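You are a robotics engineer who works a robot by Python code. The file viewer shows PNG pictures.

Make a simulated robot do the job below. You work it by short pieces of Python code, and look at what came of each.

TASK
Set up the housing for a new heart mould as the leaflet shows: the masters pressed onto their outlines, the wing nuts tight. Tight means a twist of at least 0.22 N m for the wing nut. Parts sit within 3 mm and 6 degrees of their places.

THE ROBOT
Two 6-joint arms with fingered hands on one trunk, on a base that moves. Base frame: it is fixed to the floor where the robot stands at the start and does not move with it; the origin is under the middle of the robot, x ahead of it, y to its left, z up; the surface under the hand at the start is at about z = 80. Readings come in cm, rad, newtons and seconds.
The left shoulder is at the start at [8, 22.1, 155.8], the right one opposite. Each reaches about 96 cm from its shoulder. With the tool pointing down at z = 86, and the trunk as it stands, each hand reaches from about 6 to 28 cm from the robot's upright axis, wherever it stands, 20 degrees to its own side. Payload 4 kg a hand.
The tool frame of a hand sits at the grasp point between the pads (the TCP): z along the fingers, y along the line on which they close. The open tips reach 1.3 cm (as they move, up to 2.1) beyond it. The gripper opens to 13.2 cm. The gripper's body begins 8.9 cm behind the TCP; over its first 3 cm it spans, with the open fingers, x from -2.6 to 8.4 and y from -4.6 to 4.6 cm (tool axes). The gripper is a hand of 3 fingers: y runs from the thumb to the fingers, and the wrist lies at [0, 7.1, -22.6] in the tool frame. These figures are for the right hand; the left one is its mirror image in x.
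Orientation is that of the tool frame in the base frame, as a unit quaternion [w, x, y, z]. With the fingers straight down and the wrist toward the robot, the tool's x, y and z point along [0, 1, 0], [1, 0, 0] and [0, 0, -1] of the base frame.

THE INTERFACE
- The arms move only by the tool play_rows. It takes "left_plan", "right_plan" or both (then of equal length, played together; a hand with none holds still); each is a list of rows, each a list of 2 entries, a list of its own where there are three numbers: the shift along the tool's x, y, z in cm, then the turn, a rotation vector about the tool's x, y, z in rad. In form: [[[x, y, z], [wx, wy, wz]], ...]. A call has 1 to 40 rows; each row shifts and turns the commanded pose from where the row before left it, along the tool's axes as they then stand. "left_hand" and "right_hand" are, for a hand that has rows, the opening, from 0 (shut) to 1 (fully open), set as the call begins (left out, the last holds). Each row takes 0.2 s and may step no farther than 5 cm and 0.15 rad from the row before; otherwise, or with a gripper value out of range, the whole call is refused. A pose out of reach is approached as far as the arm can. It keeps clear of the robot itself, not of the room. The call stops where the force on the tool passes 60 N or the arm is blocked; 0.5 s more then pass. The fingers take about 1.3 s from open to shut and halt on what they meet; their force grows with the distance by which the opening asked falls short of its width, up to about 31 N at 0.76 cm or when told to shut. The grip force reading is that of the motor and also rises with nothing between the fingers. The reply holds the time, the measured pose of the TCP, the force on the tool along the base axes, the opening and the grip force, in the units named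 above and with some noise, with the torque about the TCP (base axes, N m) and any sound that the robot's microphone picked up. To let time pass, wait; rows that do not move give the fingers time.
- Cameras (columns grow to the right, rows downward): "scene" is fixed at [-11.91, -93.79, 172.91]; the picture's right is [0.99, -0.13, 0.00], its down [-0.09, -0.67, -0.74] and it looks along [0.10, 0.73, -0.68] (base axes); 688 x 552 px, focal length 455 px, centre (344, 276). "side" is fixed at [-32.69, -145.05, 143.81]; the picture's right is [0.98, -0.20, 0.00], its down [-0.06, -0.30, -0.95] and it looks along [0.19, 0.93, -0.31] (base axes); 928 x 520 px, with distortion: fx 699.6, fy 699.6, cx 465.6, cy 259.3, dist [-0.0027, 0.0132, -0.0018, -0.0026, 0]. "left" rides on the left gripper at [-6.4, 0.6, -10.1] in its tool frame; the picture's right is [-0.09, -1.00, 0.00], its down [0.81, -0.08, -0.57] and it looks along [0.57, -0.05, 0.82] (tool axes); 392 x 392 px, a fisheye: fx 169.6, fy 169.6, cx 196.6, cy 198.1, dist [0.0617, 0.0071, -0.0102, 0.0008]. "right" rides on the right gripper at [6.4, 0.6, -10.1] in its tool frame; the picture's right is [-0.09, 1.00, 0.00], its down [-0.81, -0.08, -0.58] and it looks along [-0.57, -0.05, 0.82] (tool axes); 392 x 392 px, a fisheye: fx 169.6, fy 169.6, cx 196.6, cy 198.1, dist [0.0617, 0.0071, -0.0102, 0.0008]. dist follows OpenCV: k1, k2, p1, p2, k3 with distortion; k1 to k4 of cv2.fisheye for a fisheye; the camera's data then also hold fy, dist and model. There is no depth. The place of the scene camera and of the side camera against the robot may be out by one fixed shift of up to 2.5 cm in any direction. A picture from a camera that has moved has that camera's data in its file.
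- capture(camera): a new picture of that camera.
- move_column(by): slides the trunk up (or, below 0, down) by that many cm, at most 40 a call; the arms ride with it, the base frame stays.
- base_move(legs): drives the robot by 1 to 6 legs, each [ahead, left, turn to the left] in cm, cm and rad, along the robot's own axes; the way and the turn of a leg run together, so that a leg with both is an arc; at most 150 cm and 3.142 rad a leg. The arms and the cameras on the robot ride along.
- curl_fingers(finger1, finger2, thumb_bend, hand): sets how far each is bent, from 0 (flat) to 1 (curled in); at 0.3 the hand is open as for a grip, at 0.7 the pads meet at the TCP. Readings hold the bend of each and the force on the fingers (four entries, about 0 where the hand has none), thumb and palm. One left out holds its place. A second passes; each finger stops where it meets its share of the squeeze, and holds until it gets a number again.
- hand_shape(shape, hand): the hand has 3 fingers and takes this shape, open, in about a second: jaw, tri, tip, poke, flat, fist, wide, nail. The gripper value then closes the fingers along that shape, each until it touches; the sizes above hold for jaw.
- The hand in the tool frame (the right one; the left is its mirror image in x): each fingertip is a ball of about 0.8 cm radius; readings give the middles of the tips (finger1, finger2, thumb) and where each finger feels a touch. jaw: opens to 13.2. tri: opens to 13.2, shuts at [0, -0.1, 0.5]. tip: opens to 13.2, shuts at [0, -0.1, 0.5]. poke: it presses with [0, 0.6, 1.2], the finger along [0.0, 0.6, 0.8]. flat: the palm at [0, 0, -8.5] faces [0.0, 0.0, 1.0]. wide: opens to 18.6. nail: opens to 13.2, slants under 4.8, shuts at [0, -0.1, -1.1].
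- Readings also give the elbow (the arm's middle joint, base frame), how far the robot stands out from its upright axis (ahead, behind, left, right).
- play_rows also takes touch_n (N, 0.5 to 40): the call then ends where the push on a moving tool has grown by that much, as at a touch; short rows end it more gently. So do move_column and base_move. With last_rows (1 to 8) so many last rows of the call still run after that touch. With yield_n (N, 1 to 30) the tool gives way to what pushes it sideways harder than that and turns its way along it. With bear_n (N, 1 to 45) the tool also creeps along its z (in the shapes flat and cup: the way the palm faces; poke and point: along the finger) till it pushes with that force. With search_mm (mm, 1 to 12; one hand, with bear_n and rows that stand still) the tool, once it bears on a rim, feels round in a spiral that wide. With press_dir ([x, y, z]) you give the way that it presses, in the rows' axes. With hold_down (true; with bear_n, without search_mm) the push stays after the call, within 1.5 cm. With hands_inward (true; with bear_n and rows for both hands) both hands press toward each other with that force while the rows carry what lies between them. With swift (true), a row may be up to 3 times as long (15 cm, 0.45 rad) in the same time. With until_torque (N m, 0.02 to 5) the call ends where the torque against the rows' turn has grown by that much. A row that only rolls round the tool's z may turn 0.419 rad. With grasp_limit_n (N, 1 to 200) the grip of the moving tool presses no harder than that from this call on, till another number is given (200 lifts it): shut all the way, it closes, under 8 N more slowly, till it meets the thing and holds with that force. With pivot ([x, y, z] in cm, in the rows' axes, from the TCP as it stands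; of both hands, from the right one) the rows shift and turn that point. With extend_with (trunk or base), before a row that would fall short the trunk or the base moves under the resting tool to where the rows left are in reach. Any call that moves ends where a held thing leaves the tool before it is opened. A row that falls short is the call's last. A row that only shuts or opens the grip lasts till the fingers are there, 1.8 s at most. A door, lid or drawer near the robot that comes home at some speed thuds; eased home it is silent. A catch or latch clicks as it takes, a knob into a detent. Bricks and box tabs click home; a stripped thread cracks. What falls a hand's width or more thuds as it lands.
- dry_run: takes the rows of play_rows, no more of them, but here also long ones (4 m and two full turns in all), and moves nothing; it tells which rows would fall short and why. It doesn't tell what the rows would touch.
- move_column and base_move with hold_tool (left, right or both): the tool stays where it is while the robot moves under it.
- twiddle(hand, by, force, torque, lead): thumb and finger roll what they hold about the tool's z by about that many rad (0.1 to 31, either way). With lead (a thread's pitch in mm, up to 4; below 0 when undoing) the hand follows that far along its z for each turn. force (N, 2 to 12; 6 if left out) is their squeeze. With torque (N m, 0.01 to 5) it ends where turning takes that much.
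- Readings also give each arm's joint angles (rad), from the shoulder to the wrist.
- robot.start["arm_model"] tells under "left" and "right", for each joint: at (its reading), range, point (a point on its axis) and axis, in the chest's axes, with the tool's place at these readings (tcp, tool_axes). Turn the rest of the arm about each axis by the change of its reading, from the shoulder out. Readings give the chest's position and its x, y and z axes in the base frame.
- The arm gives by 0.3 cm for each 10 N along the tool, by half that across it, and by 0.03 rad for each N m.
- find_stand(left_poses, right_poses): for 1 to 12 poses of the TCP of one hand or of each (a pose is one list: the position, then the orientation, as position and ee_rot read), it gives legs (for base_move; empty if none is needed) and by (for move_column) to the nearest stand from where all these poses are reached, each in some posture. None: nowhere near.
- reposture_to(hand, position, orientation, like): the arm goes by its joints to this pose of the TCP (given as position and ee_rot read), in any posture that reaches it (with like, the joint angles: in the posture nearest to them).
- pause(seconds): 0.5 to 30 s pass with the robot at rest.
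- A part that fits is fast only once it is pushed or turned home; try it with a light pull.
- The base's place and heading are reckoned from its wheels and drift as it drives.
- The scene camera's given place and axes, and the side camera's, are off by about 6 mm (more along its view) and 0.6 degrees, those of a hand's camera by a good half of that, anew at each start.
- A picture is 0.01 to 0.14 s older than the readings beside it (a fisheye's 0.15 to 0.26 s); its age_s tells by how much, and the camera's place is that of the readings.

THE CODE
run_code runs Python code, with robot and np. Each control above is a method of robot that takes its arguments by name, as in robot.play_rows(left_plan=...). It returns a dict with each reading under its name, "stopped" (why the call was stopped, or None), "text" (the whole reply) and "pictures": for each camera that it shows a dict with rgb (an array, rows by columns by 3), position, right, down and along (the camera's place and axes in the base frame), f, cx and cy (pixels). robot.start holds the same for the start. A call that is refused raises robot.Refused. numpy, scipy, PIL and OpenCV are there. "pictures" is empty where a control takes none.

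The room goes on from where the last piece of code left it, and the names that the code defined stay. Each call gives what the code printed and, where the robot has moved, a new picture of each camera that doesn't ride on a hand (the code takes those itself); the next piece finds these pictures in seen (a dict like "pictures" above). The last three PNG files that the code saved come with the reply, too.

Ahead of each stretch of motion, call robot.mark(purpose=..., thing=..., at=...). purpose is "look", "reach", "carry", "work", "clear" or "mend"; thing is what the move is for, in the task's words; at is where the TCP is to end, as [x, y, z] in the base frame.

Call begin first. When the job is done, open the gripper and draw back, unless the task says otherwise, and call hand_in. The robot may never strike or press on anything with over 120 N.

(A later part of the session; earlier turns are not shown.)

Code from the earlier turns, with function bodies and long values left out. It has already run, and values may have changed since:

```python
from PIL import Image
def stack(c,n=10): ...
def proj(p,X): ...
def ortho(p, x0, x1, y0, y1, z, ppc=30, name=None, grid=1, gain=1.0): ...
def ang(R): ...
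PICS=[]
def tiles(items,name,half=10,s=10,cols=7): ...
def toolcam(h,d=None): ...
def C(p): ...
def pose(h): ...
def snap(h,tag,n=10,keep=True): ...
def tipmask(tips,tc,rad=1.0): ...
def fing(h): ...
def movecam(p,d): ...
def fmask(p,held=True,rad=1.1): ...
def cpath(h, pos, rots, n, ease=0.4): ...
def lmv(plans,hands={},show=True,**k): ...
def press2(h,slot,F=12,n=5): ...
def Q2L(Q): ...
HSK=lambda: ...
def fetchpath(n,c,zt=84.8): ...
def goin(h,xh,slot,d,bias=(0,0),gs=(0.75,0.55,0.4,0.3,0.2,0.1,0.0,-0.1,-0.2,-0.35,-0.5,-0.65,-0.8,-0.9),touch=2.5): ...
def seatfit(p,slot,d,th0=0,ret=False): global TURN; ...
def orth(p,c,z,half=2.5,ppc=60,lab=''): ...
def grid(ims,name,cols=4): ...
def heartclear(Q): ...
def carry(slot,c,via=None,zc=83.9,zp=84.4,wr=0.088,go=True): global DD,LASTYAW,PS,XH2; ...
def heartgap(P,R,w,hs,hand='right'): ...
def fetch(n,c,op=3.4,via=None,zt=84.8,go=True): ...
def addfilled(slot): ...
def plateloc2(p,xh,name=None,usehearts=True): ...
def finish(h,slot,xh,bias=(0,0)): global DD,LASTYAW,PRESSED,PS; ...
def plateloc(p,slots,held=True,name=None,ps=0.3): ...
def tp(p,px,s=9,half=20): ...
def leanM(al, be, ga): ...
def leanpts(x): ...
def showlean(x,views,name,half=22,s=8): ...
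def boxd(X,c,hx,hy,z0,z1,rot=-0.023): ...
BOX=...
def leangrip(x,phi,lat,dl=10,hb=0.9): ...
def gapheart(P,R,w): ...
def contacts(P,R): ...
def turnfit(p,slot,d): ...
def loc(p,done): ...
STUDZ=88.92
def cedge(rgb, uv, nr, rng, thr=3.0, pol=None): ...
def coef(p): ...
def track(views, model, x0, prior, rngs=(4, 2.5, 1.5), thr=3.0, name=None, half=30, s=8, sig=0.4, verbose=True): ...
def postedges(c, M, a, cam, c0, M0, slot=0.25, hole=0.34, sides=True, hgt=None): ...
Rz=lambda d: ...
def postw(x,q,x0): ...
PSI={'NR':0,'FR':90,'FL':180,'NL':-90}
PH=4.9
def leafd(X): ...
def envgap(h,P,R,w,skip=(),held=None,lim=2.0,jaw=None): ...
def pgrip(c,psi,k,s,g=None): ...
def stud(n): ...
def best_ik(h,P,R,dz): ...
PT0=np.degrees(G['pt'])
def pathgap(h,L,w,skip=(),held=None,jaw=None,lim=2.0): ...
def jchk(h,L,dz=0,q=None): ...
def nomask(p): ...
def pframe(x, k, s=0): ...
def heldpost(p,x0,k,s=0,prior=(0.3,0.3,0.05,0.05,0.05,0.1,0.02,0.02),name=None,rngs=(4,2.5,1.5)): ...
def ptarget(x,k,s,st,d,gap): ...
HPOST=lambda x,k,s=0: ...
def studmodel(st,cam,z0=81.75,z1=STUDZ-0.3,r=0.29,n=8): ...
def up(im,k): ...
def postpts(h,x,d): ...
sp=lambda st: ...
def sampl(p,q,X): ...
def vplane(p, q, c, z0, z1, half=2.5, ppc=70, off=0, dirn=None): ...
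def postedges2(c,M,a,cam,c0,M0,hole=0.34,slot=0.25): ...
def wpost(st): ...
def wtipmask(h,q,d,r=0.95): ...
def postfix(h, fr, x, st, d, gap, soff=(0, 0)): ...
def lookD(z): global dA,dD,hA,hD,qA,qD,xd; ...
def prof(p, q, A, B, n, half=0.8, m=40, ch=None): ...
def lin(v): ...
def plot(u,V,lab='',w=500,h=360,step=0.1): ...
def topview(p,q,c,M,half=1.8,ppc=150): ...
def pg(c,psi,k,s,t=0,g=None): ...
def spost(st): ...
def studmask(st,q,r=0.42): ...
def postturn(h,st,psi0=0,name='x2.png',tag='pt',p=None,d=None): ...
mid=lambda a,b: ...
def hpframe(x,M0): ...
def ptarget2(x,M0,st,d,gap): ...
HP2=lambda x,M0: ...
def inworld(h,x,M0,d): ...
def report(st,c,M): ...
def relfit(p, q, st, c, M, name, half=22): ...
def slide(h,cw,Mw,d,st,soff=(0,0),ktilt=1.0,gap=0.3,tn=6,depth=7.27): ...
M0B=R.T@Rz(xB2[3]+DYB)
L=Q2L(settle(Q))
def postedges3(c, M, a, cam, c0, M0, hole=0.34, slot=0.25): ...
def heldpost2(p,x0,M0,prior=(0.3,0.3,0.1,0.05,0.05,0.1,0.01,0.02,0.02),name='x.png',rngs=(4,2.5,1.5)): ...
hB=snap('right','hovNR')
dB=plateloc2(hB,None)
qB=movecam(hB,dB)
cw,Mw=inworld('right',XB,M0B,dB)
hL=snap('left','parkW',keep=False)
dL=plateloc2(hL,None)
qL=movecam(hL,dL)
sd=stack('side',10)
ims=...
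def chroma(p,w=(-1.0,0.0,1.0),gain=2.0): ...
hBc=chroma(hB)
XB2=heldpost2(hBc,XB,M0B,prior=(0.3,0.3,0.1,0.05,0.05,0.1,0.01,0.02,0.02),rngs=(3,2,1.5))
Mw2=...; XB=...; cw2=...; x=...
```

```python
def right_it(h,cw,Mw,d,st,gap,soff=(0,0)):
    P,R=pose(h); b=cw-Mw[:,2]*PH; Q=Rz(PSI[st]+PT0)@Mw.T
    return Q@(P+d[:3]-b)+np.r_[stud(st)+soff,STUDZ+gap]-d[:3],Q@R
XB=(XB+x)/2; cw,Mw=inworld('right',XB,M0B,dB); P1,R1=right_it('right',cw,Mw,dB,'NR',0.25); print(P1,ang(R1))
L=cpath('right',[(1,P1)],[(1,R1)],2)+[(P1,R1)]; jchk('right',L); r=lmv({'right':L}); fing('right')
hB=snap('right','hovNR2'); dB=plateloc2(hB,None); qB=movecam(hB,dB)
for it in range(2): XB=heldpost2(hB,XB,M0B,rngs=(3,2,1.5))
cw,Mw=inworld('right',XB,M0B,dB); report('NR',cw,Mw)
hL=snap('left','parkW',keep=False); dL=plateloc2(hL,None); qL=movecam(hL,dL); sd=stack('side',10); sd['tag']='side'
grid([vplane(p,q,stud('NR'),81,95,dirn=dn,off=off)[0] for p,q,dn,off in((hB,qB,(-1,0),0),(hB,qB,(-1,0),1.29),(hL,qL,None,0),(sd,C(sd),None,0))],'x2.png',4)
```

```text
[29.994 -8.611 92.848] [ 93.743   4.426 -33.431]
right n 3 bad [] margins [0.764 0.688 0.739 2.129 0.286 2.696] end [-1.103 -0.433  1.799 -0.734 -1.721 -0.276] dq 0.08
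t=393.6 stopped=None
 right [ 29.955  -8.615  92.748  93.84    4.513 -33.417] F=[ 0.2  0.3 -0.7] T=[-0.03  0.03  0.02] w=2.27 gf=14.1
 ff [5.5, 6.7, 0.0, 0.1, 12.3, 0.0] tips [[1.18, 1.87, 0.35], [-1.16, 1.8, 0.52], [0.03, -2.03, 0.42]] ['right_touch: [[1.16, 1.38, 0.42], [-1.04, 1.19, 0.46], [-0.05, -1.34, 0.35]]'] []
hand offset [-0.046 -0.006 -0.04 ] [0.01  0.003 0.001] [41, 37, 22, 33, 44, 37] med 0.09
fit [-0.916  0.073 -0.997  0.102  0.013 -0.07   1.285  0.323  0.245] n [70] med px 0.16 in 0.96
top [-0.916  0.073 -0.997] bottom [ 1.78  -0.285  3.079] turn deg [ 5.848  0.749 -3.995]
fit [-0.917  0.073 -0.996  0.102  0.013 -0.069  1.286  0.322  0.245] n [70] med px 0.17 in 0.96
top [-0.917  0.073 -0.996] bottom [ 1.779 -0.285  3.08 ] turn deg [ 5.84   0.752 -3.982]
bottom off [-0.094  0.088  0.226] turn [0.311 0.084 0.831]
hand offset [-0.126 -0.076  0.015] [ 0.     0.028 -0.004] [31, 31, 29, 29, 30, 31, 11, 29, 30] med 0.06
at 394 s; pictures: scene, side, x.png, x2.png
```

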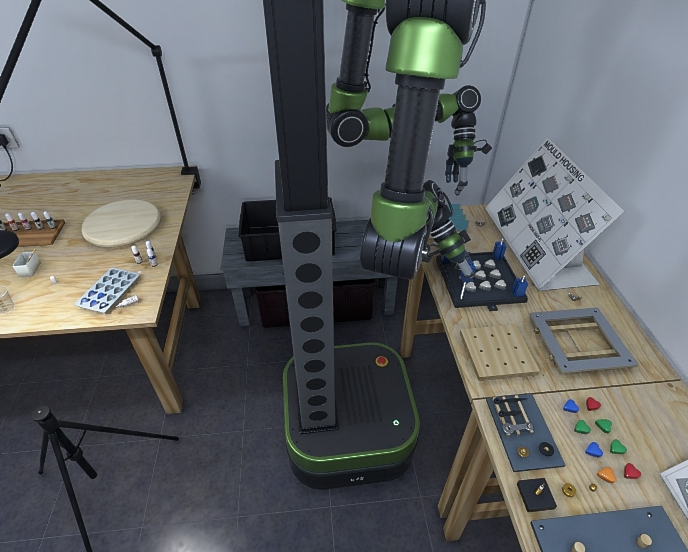

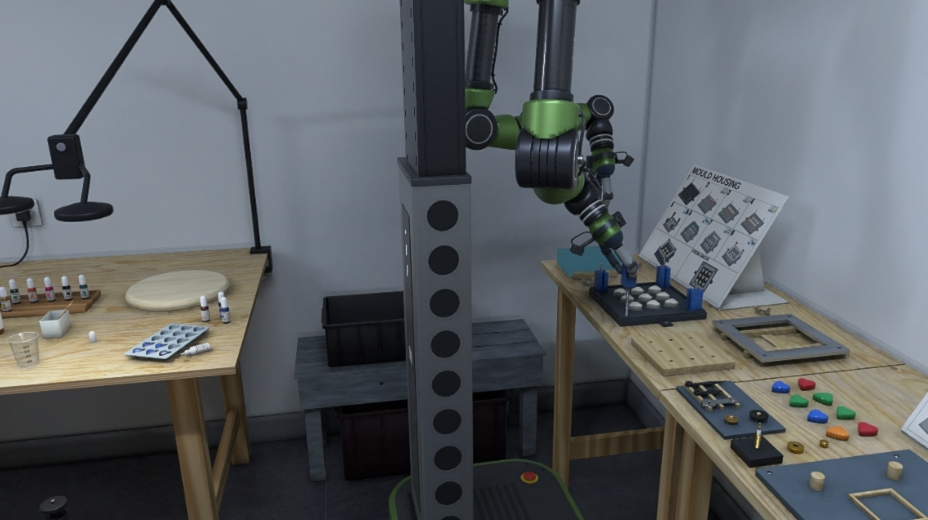

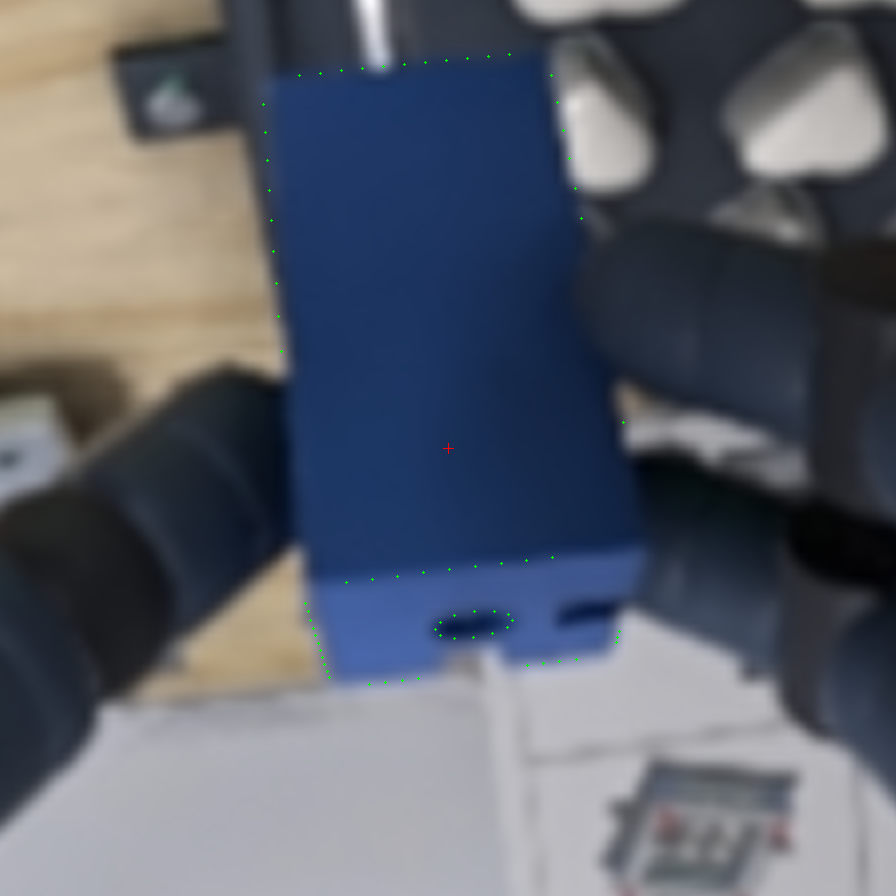

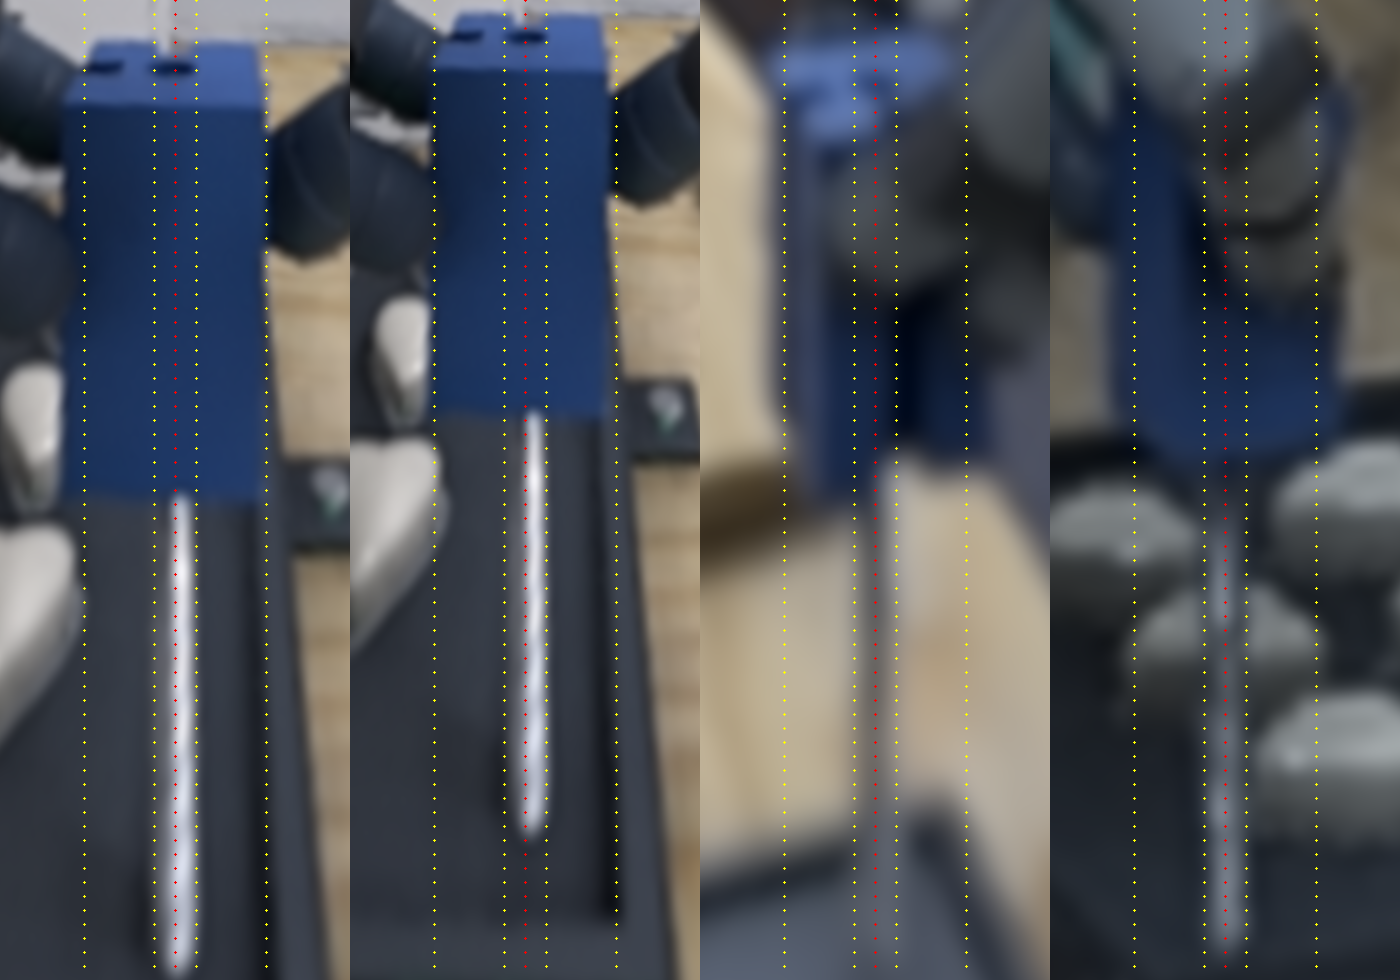

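```python
r=slide('right',cw,Mw,dB,'NR',(-0.03,-0.02),1.0,gap=0.2)
hB=snap('right','downNR'); dB=plateloc2(hB,None); qB=movecam(hB,dB)
XB3=heldpost2(hB,XB,M0B,rngs=(3,2,1.5)); report('NR',*inworld('right',XB3,M0B,dB))
XB3=heldpost2(chroma({k:v for k,v in hB.items() if k!='_co'}),XB,M0B,rngs=(3,2,1.5),name='x2.png'); report('NR',*inworld('right',XB3,M0B,dB))
```

```text
[30.013 -8.701 92.721] [ 93.014   4.198 -33.483]
right n 17 bad [] margins [0.761 0.724 0.77  2.13  0.272 2.734] end [-1.106 -0.341  1.484 -0.72  -1.568 -0.118] dq 0.04
t=398.6 stopped=stopped in row 17 (right hand): the force on the tool changed by as much as was asked; the commanded pose now lies on the row's line, as far along as the tool got
 right [ 29.853  -8.703  85.313  92.764   4.014 -33.35 ] F=[-0.4  1.5  1.9] T=[-0.01 -0.03  0.02] w=2.26 gf=13.7
 ff [6.6, 7.7, 0.0, 0.0, 12.7, 0.1] tips [[1.18, 1.87, 0.35], [-1.16, 1.8, 0.52], [0.05, -1.9, 0.45]] ['right_touch: [[1.19, 1.35, 0.49], [-1.14, 1.31, 0.46], [0.01, -1.28, 0.41]]'] []
hand offset [-0.003 -0.046 -0.088] [ 0.009  0.031 -0.001] [29, 46] med 0.19
fit [-0.74   0.105 -1.252  0.111  0.005 -0.059  1.249  0.325  0.245] n [67] med px 0.19 in 0.99
top [-0.74   0.105 -1.252] bottom [ 1.925 -0.212  2.848] turn deg [ 6.344  0.275 -3.367]
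bottom off [-0.406 -0.021 -7.139] turn [ 0.314 -0.316  0.4  ]
fit [-0.907  0.101 -1.037  0.105 -0.005 -0.065  1.286  0.327  0.245] n [58] med px 0.14 in 0.9
top [-0.907  0.101 -1.037] bottom [ 1.718 -0.245  3.086] turn deg [ 6.025 -0.259 -3.698]
bottom off [-0.102 -0.034 -7.226] turn [ 0.002 -0.869  0.096]
at 399 s; pictures: scene, side, x.png, x2.png
```

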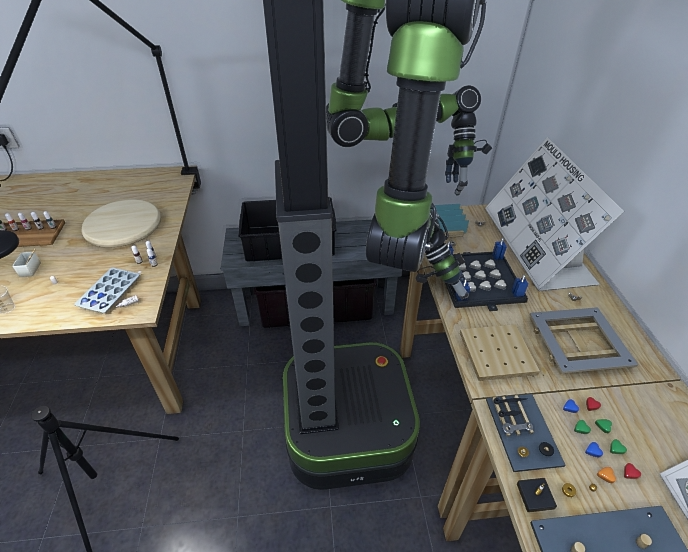

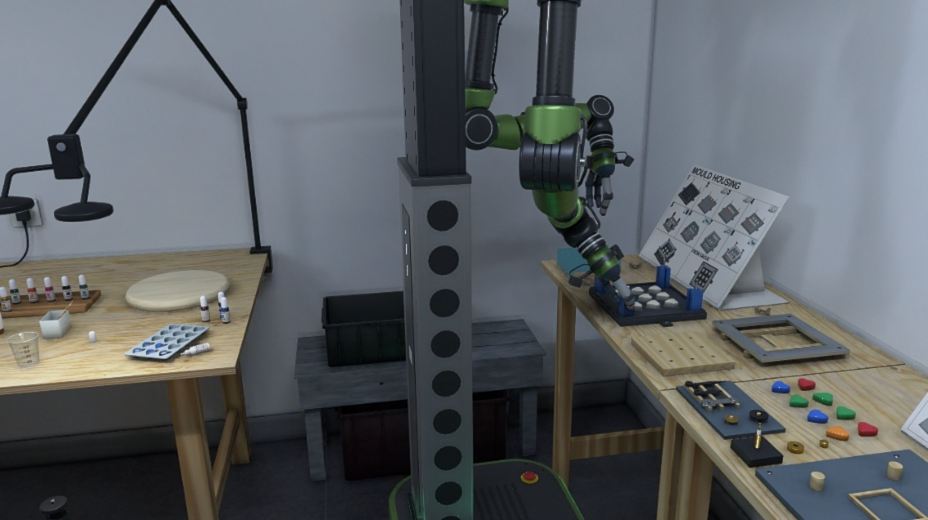

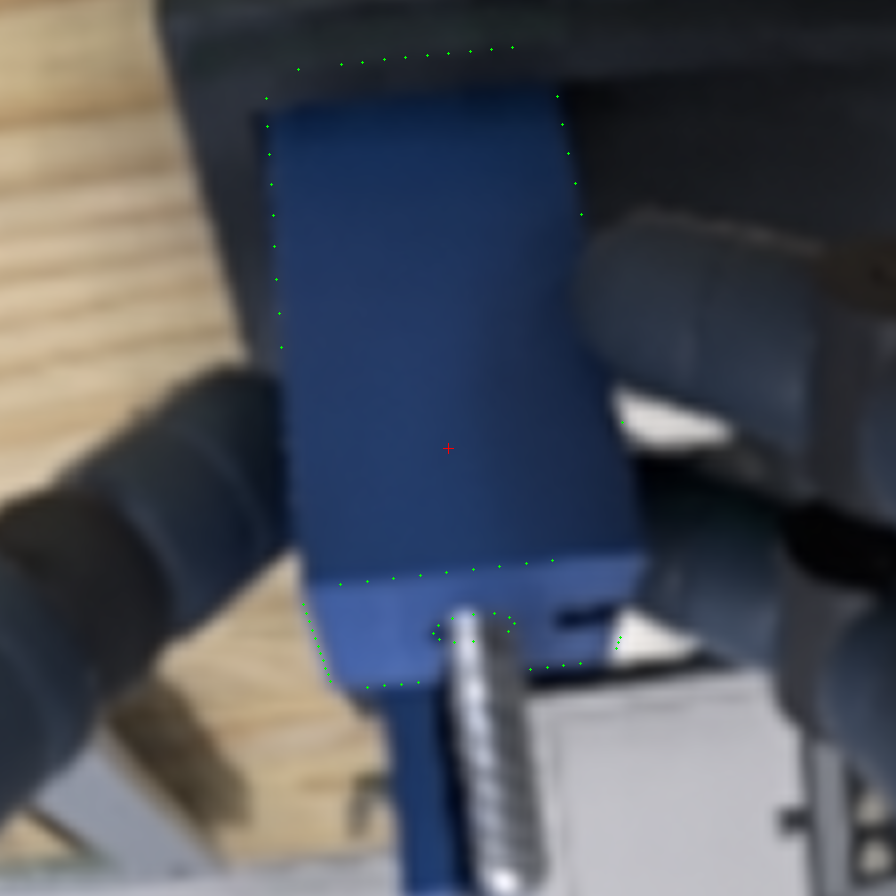

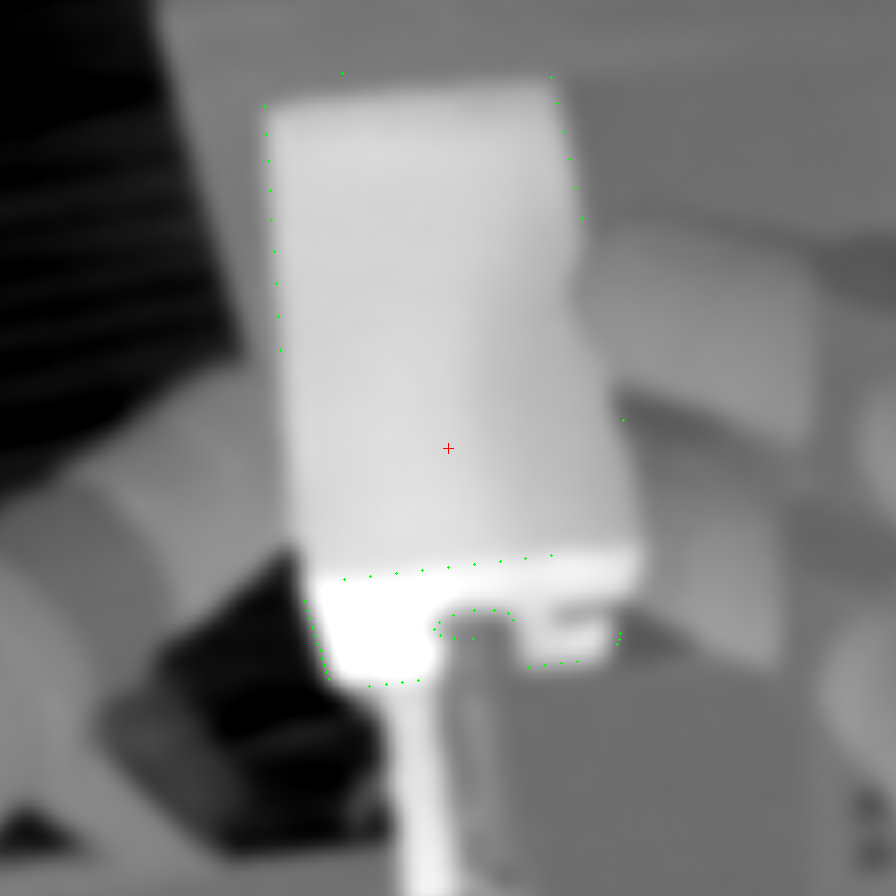

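```python
BOX['pNR']=(stud('NR'),1.3,1.3,81.6,86.55,np.radians(PT0))
idx={p['tag']:i for i,p in enumerate(PICS)}; print({k:idx[k] for k in('overW','overW2','wait','overD2')})
pW=PICS[idx['overW']]; pW2=PICS[idx['overW2']]
for p in(pW,pW2): p['d']=plateloc2(p,None)
qW,qW2=movecam(pW,pW['d']),movecam(pW2,pW2['d'])
ortho(qW,25,45,17,35,85.4,55,name='a.png',grid=2); ortho(qW2,25,45,17,35,85.4,55,name='b.png',grid=2)
grid([np.array(Image.open(n)) for n in('a.png','b.png')],'x.png',2); print(qW['position'],qW2['position'])
```

```text
{'overW': 56, 'overW2': 61, 'wait': 13, 'overD2': 38}
hand offset [-0.032 -0.101  0.023] [-0.002 -0.001  0.008] [35, 16, 39, 34, 37] med 0.13
hand offset [-0.042 -0.072  0.007] [-0.001  0.004  0.004] [24, 34, 36, 37, 34, 35] med 0.09
[41.199 20.875 99.331] [ 41.175  20.933 101.364]
at 399 s; pictures: a.png, b.png, x.png
```

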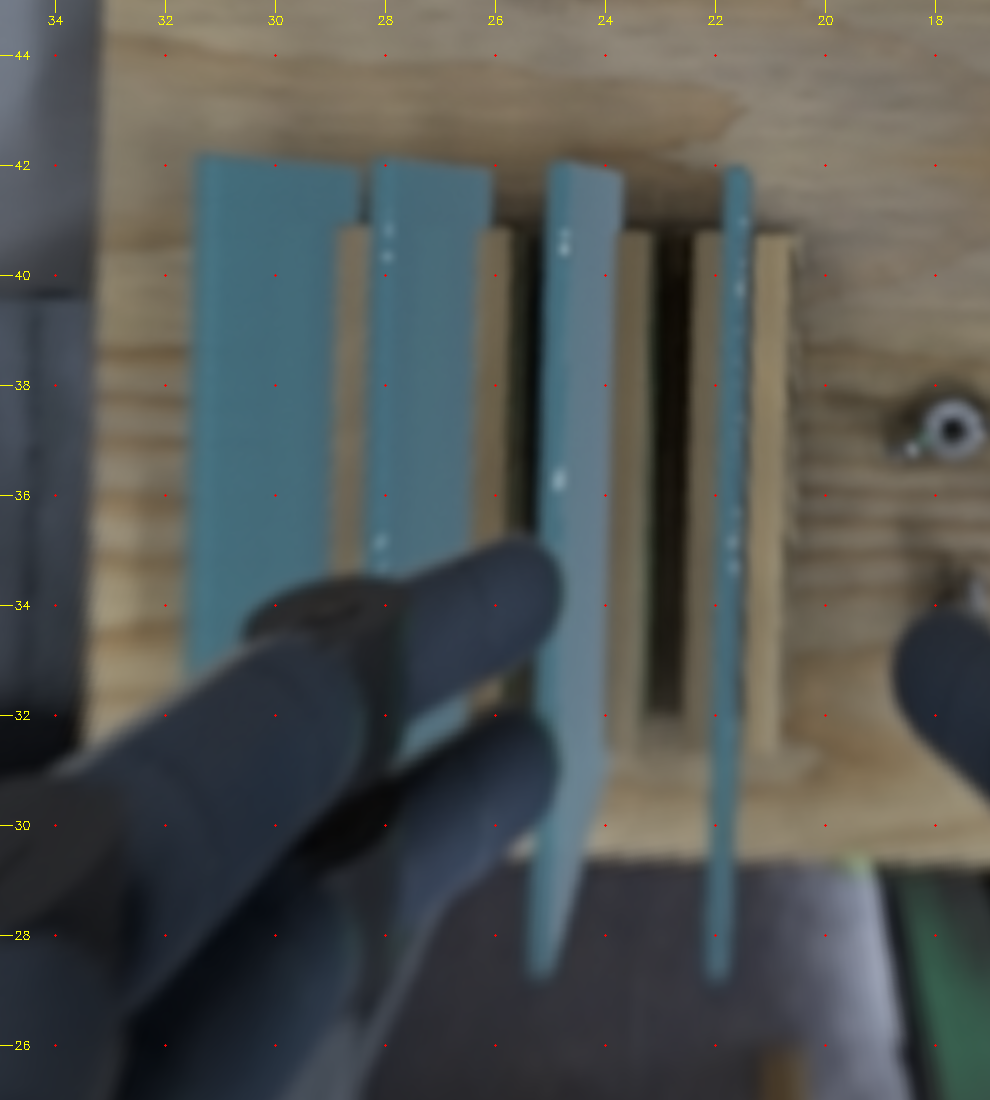

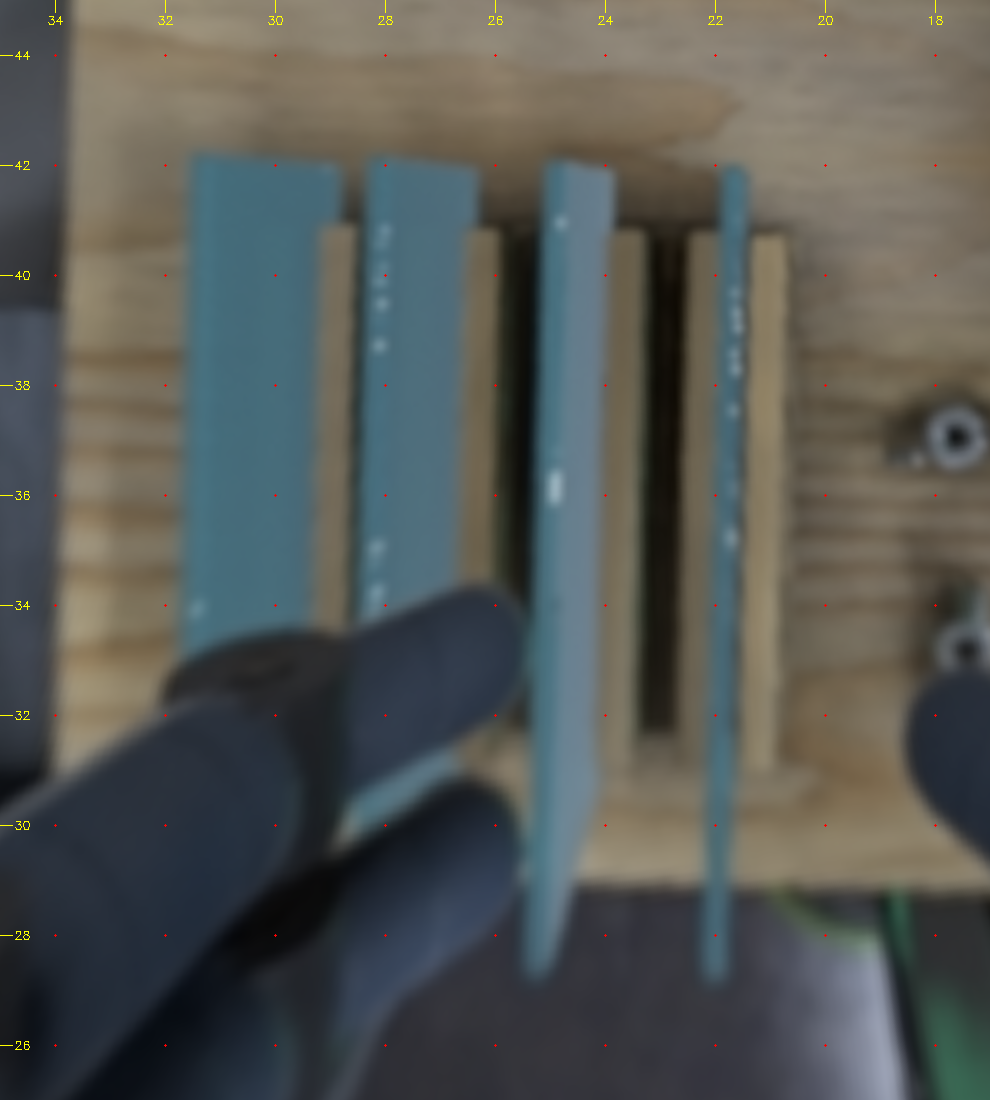

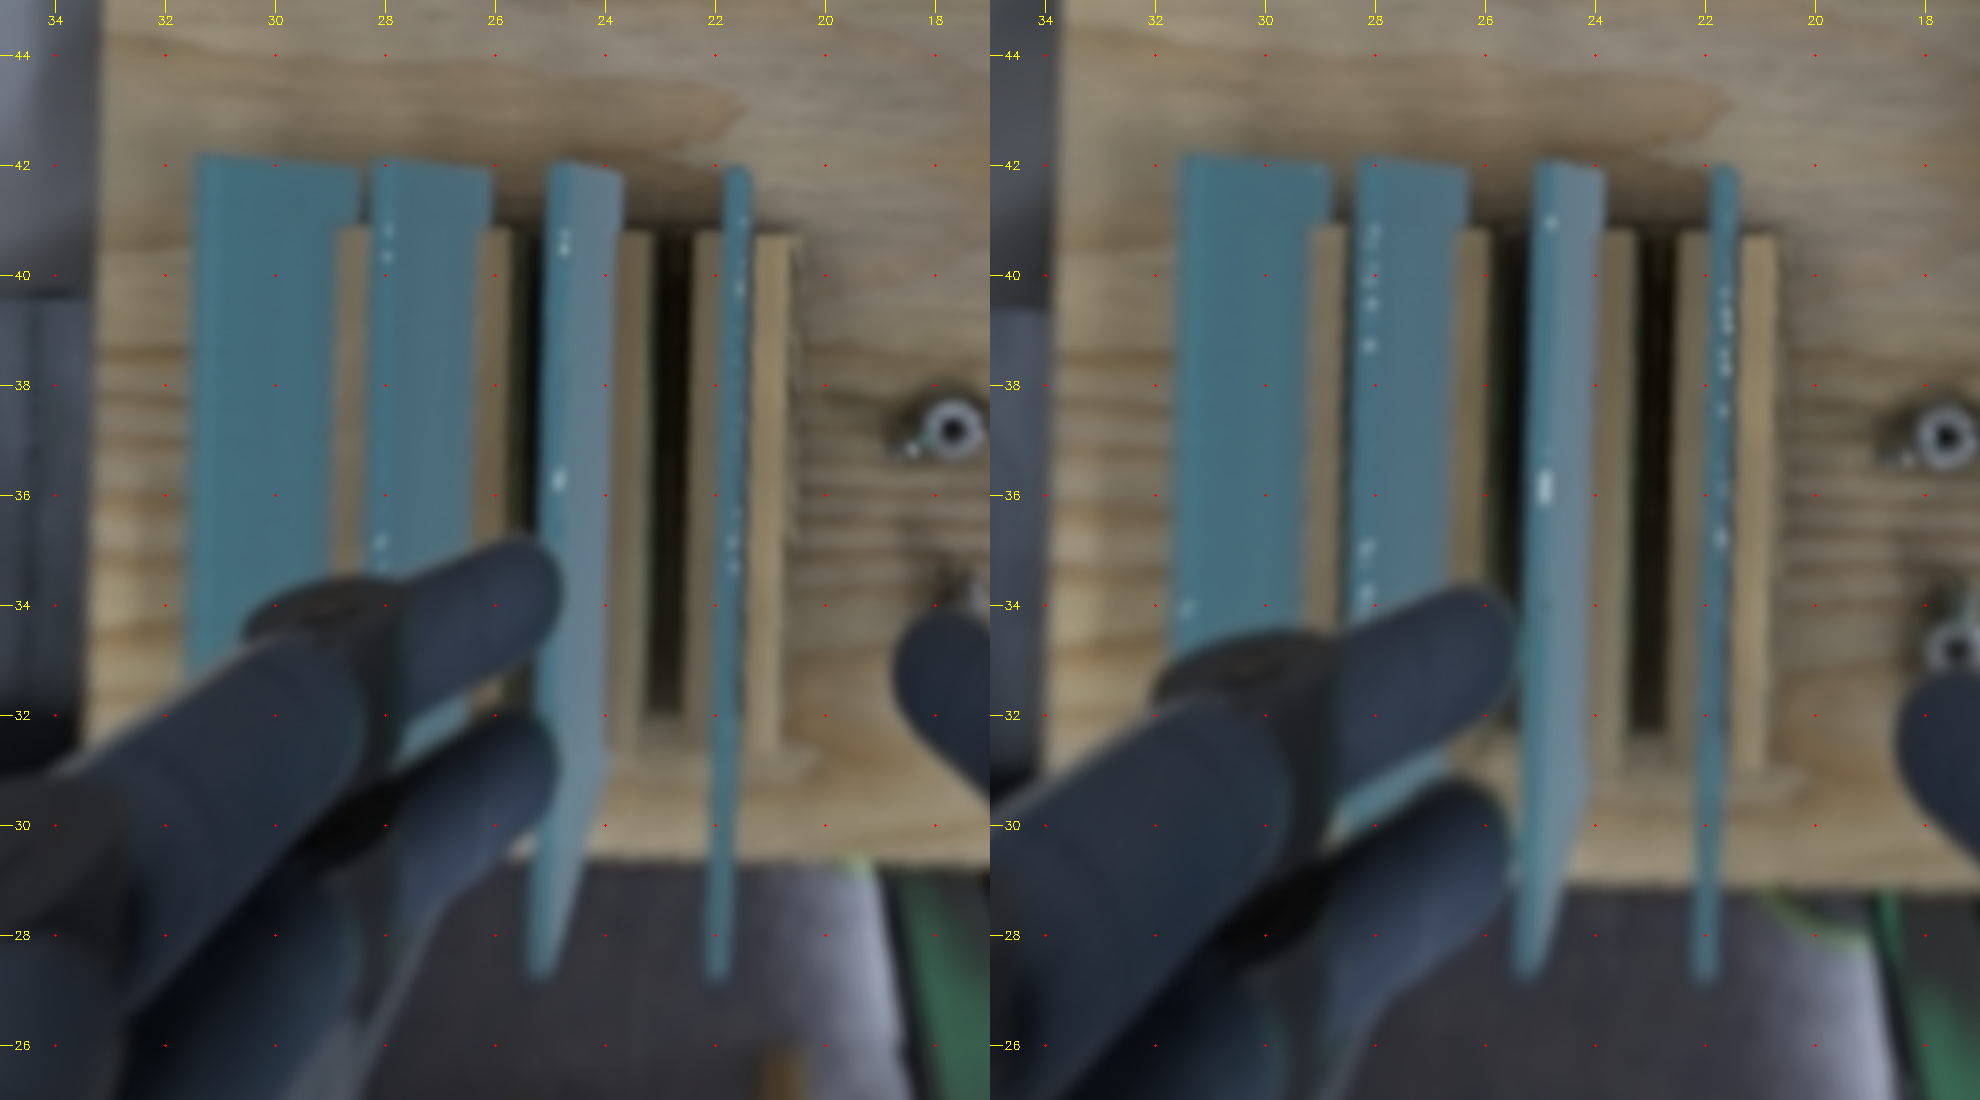

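```python
def boxedges(c,M,L,T,H,cam,c0,M0,dims0,nl=16,nh=6,nt=2,inner=False):
    # c: middle of the top; M: x along the wall, z up. Silhouette edges only (as the first guess sees them)
    v=M0.T@(cam-c0)+[0,0,dims0[2]/2]; h0=np.array(dims0)/2; h=np.array([L,T,H])/2; X=[];Tn=[]; lab=[]
    vis=lambda a,s:s*v[a]>h0[a]
    for a in range(3):
        b,c_=[k for k in range(3) if k!=a]; n=(nl,nt,nh)[a]
        for sb in(1,-1):
            for sc in(1,-1):
                if vis(b,sb)!=vis(c_,sc) or (inner and vis(b,sb) and vis(c_,sc)):
                    for u in (np.linspace(-0.96,0.96,n) if a==0 else np.linspace(-0.85,0.85,n) if a==2 else np.linspace(-0.2,0.2,n)):
                        x=np.zeros(3); x[a]=u*h[a]; x[b]=sb*h[b]; x[c_]=sc*h[c_]; x[2]-=H/2; X.append(x); Tn.append(np.eye(3)[a])
    return np.array(X)@M.T+c,np.array(Tn)@M.T
def tealimg(p):
    q={k:v for k,v in p.items() if k!='_co'}; a=np.asarray(p['rgb'],float); g=((a[...,1]+a[...,2])/2-a[...,0])*2+100; q['rgb']=np.dstack([g]*3); return q
def tealmask(p,q,X,c,thr=12): pass
def rackmodel(x,q,x0):
    out=[boxedges(np.array([x[5+3*i],x[6+3*i],x[0]]),Rz(x[7+3*i]),x[1],x[2],x[3],q['position'],np.array([x0[5+3*i],x0[6+3*i],x0[0]]),Rz(x0[7+3*i]),x0[1:4]) for i in range(4)]
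    X=np.vstack([o[0] for o in out]); T=np.vstack([o[1] for o in out])
    if q.get('free'): X=X+np.r_[x[17:20]]
    return X,T
def tealedge(p):
    g=np.asarray(tealimg(p)['rgb'])[...,0]; from scipy.ndimage import minimum_filter,maximum_filter
    lo=minimum_filter(g,5); hi=maximum_filter(g,5); m=fmask(p,False,rad=1.1)
    return lambda e:0<=e[0]<391 and 0<=e[1]<391 and lo[int(round(e[1])),int(round(e[0]))]<100 and hi[int(round(e[1])),int(round(e[0]))]>135 and m(e)
V=[]
for i in(56,61,38,13):
    p=PICS[i]
    if i==38: p['d']=plateloc2(p,None)
    q=movecam(p,p['d']) if i!=13 else dict(C(p),free=True)
    V.append((tealimg(p),q,tealedge(p)))
x0=np.r_[85.55,14.8,0.4,4.9,0,34.6,21.75,-1.5,34.7,24.95,-1.5,34.75,28.1,-1.5,34.85,31.3,-1.5,0,-0.0,0]
XR=track(V,rackmodel,x0,[0.5,0.5,0.1,0.3,1]+[0.5,0.5,2]*4+[0.2,0.2,0.08],rngs=(2.5,1.5,1.2),name='x.png',half=85,s=4)
```

```text
hand offset [-0.037  0.006 -0.053] [ 0.026 -0.004 -0.004] [35, 34, 32] med 0.05
fit [85.203 14.783  0.366  5.329  0.    34.595 21.87  -1.226 34.692 25.111 -1.232 34.754 28.33  -1.34  34.82  31.559 -1.446  0.121  0.019  0.046] n [110, 98, 72, 143] med px 0.19 in 0.92
at 399 s; pictures: none, as the robot has not moved
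```

```python
ims=[]
for (pt,q,m),i in zip(V,(56,61,38,13)):
    uv=proj(q,rackmodel(XR,q,XR)[0]); c=uv.mean(0); tiles([(PICS[i],c,'',uv)],'t.png',half=85,s=5,cols=1); ims.append(np.array(Image.open('t.png')))
grid(ims,'rack.png',2)
```

```text
at 399 s; pictures: t.png, rack.png
```

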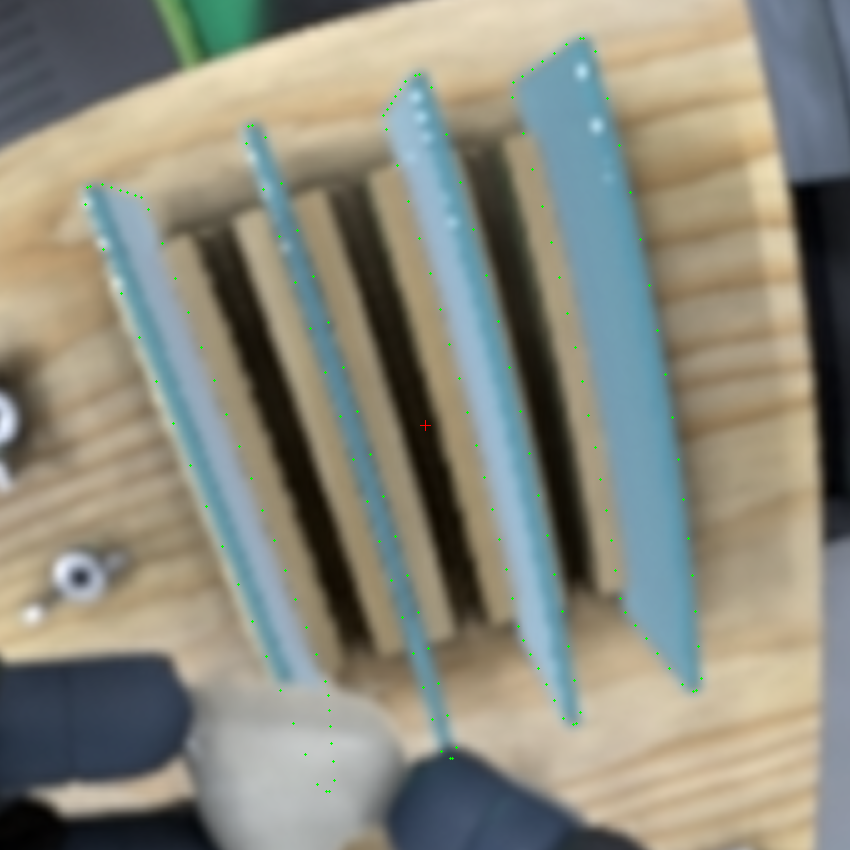

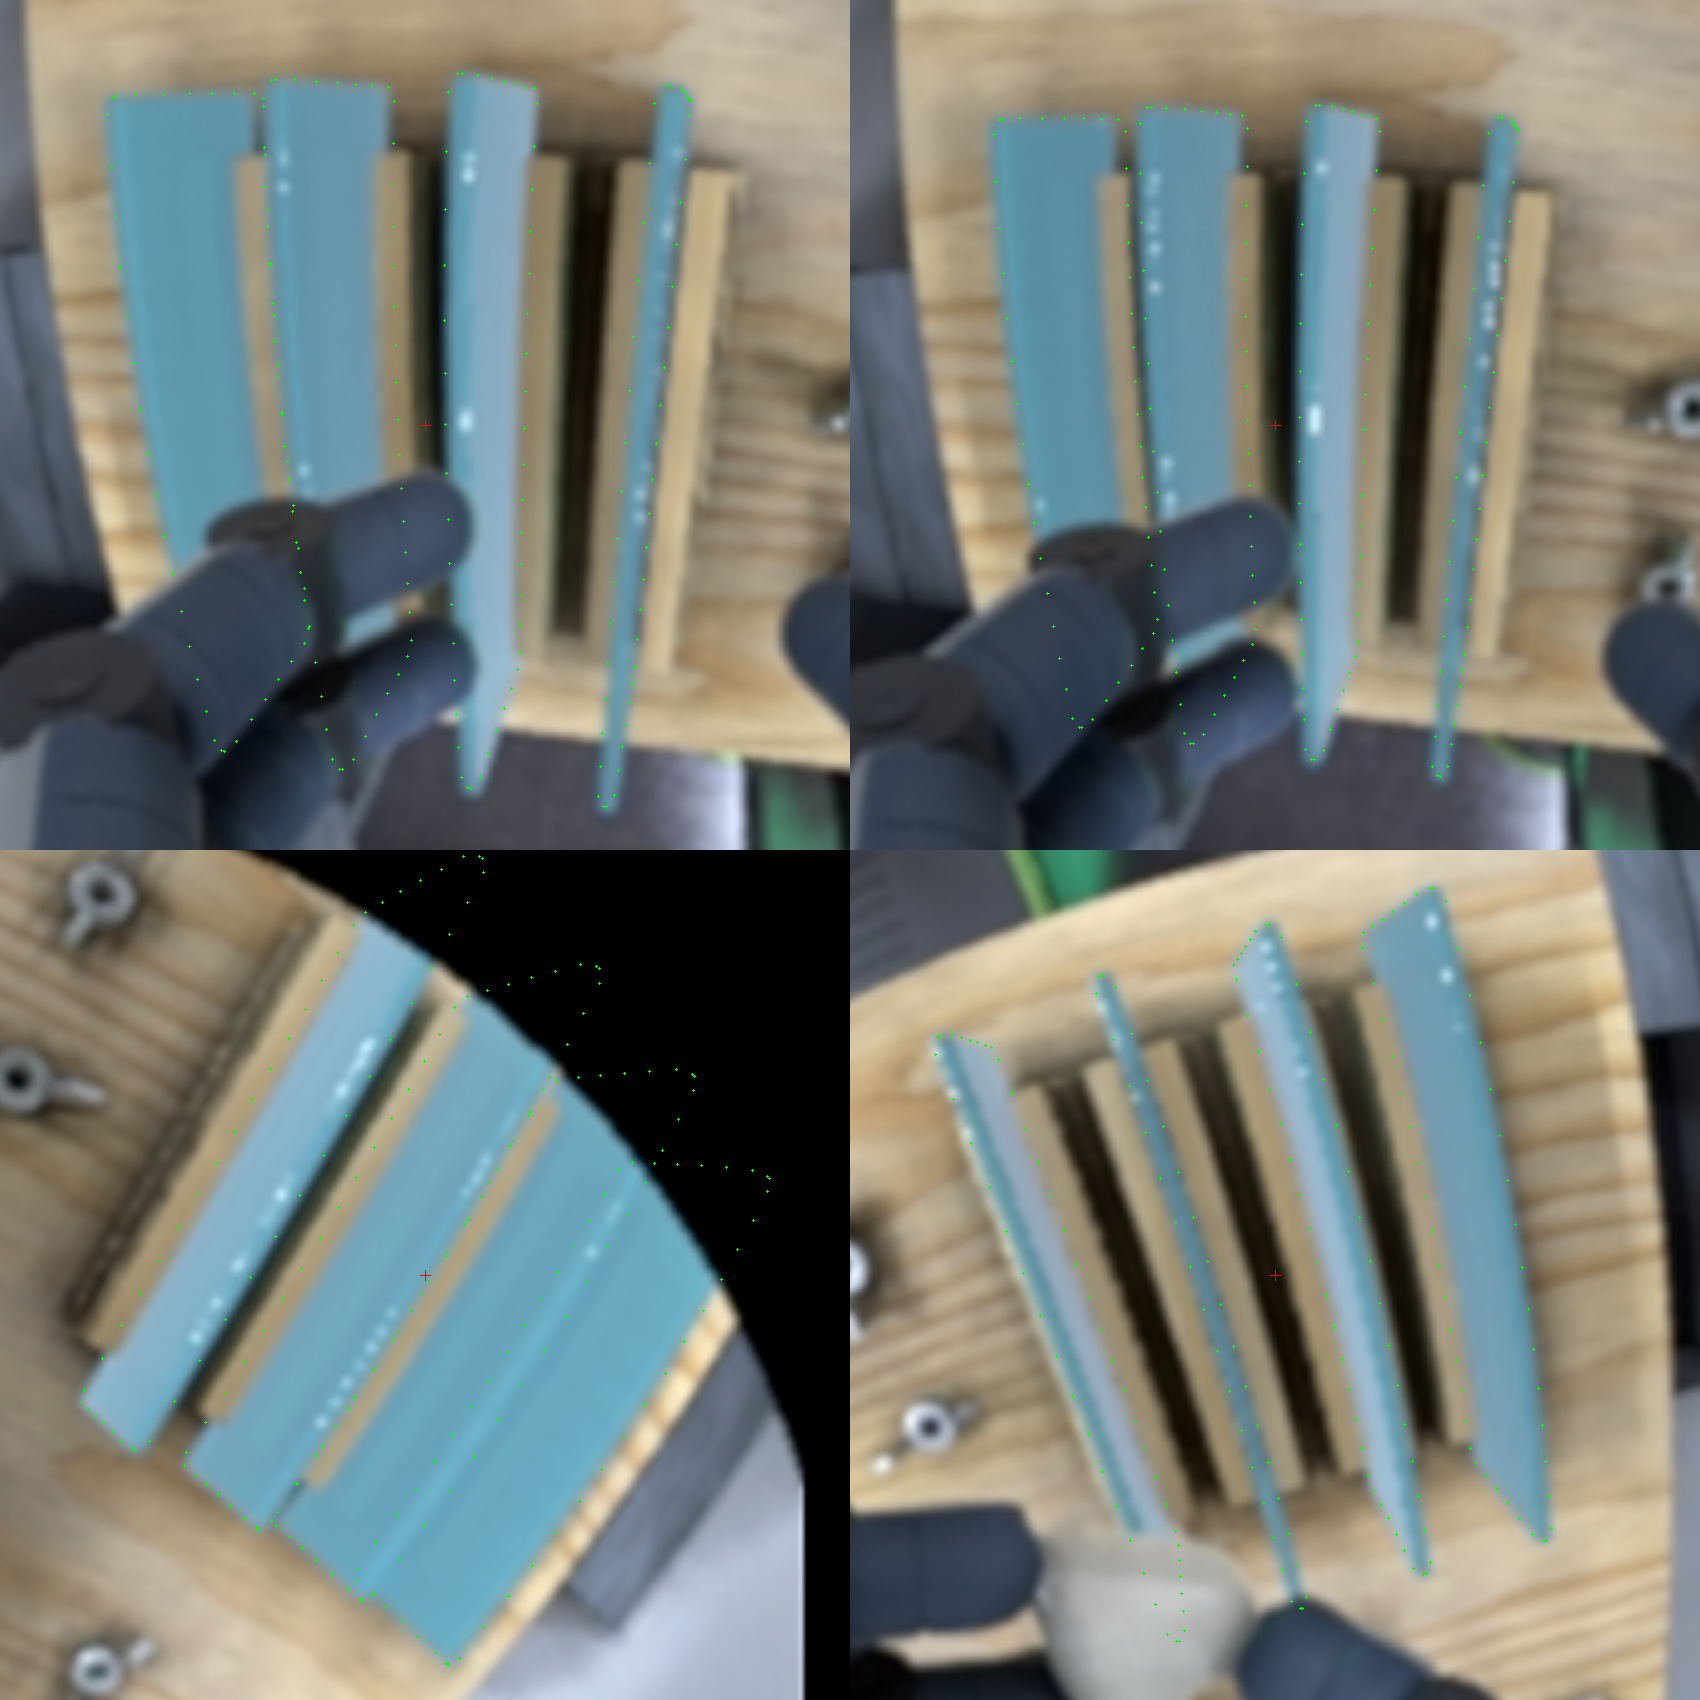

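```python
def tealedge2(p):
    g=np.asarray(tealimg(p)['rgb'])[...,0]; from scipy.ndimage import minimum_filter,maximum_filter
    lo=minimum_filter(g,5); hi=maximum_filter(g,5); H,W=g.shape
    return lambda e:0<=e[0]<W-1 and 0<=e[1]<H-1 and lo[int(round(e[1])),int(round(e[0]))]<125 and hi[int(round(e[1])),int(round(e[0]))]>150
sd=stack('side',10); sd['tag']='side'
V2=list(V); extra=[]
for tag in('hA6','hA2','hovNR2','downFR'):
    p=PICS[idx[tag]]; p['d']=plateloc2(p,None); q=movecam(p,p['d']); m1=tealedge2(p); m2=fmask(p,False,rad=1.1); V2.append((tealimg(p),q,lambda e,m1=m1,m2=m2:m1(e) and m2(e))); extra.append(p)
x0=XR.copy(); x0[0]=85.15; x0[3]=4.95
XR2=track(V2,rackmodel,x0,[0.5,0.5,0.1,0.3,1]+[0.5,0.5,2]*4+[0.2,0.2,0.08],rngs=(2,1.5,1.2))
ims=[]
for (pt,q,m),p in zip(V2[4:],extra):
    uv=proj(q,rackmodel(XR2,q,XR2)[0]); c=uv.mean(0); tiles([(p,c,'',uv)],'t.png',half=60,s=6,cols=1); ims.append(np.array(Image.open('t.png')))
grid(ims,'rack.png',2)
```

```text
hand offset [-0.07  -0.17  -0.084] [ 0.004  0.024 -0.028] [19, 35, 32, 32, 30, 28] med 0.09
hand offset [-0.104 -0.035 -0.07 ] [ 0.018  0.023 -0.008] [28, 18, 27, 25, 25, 28, 21, 4, 11] med 0.06
hand offset [-0.046 -0.006 -0.04 ] [0.01  0.003 0.001] [41, 37, 22, 33, 44, 37] med 0.09
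hand offset [-0.025  0.188 -0.213] [-0.015  0.001 -0.013] [29, 38, 20] med 0.14
fit [85.246 14.786  0.363  4.657  0.    34.59  21.869 -1.267 34.68  25.102 -1.437 34.746 28.311 -1.384 34.81  31.567 -1.516  0.128  0.017  0.015] n [110, 109, 73, 150, 34, 69, 27, 46] med px 0.21 in 0.89
at 399 s; pictures: t.png, rack.png
```

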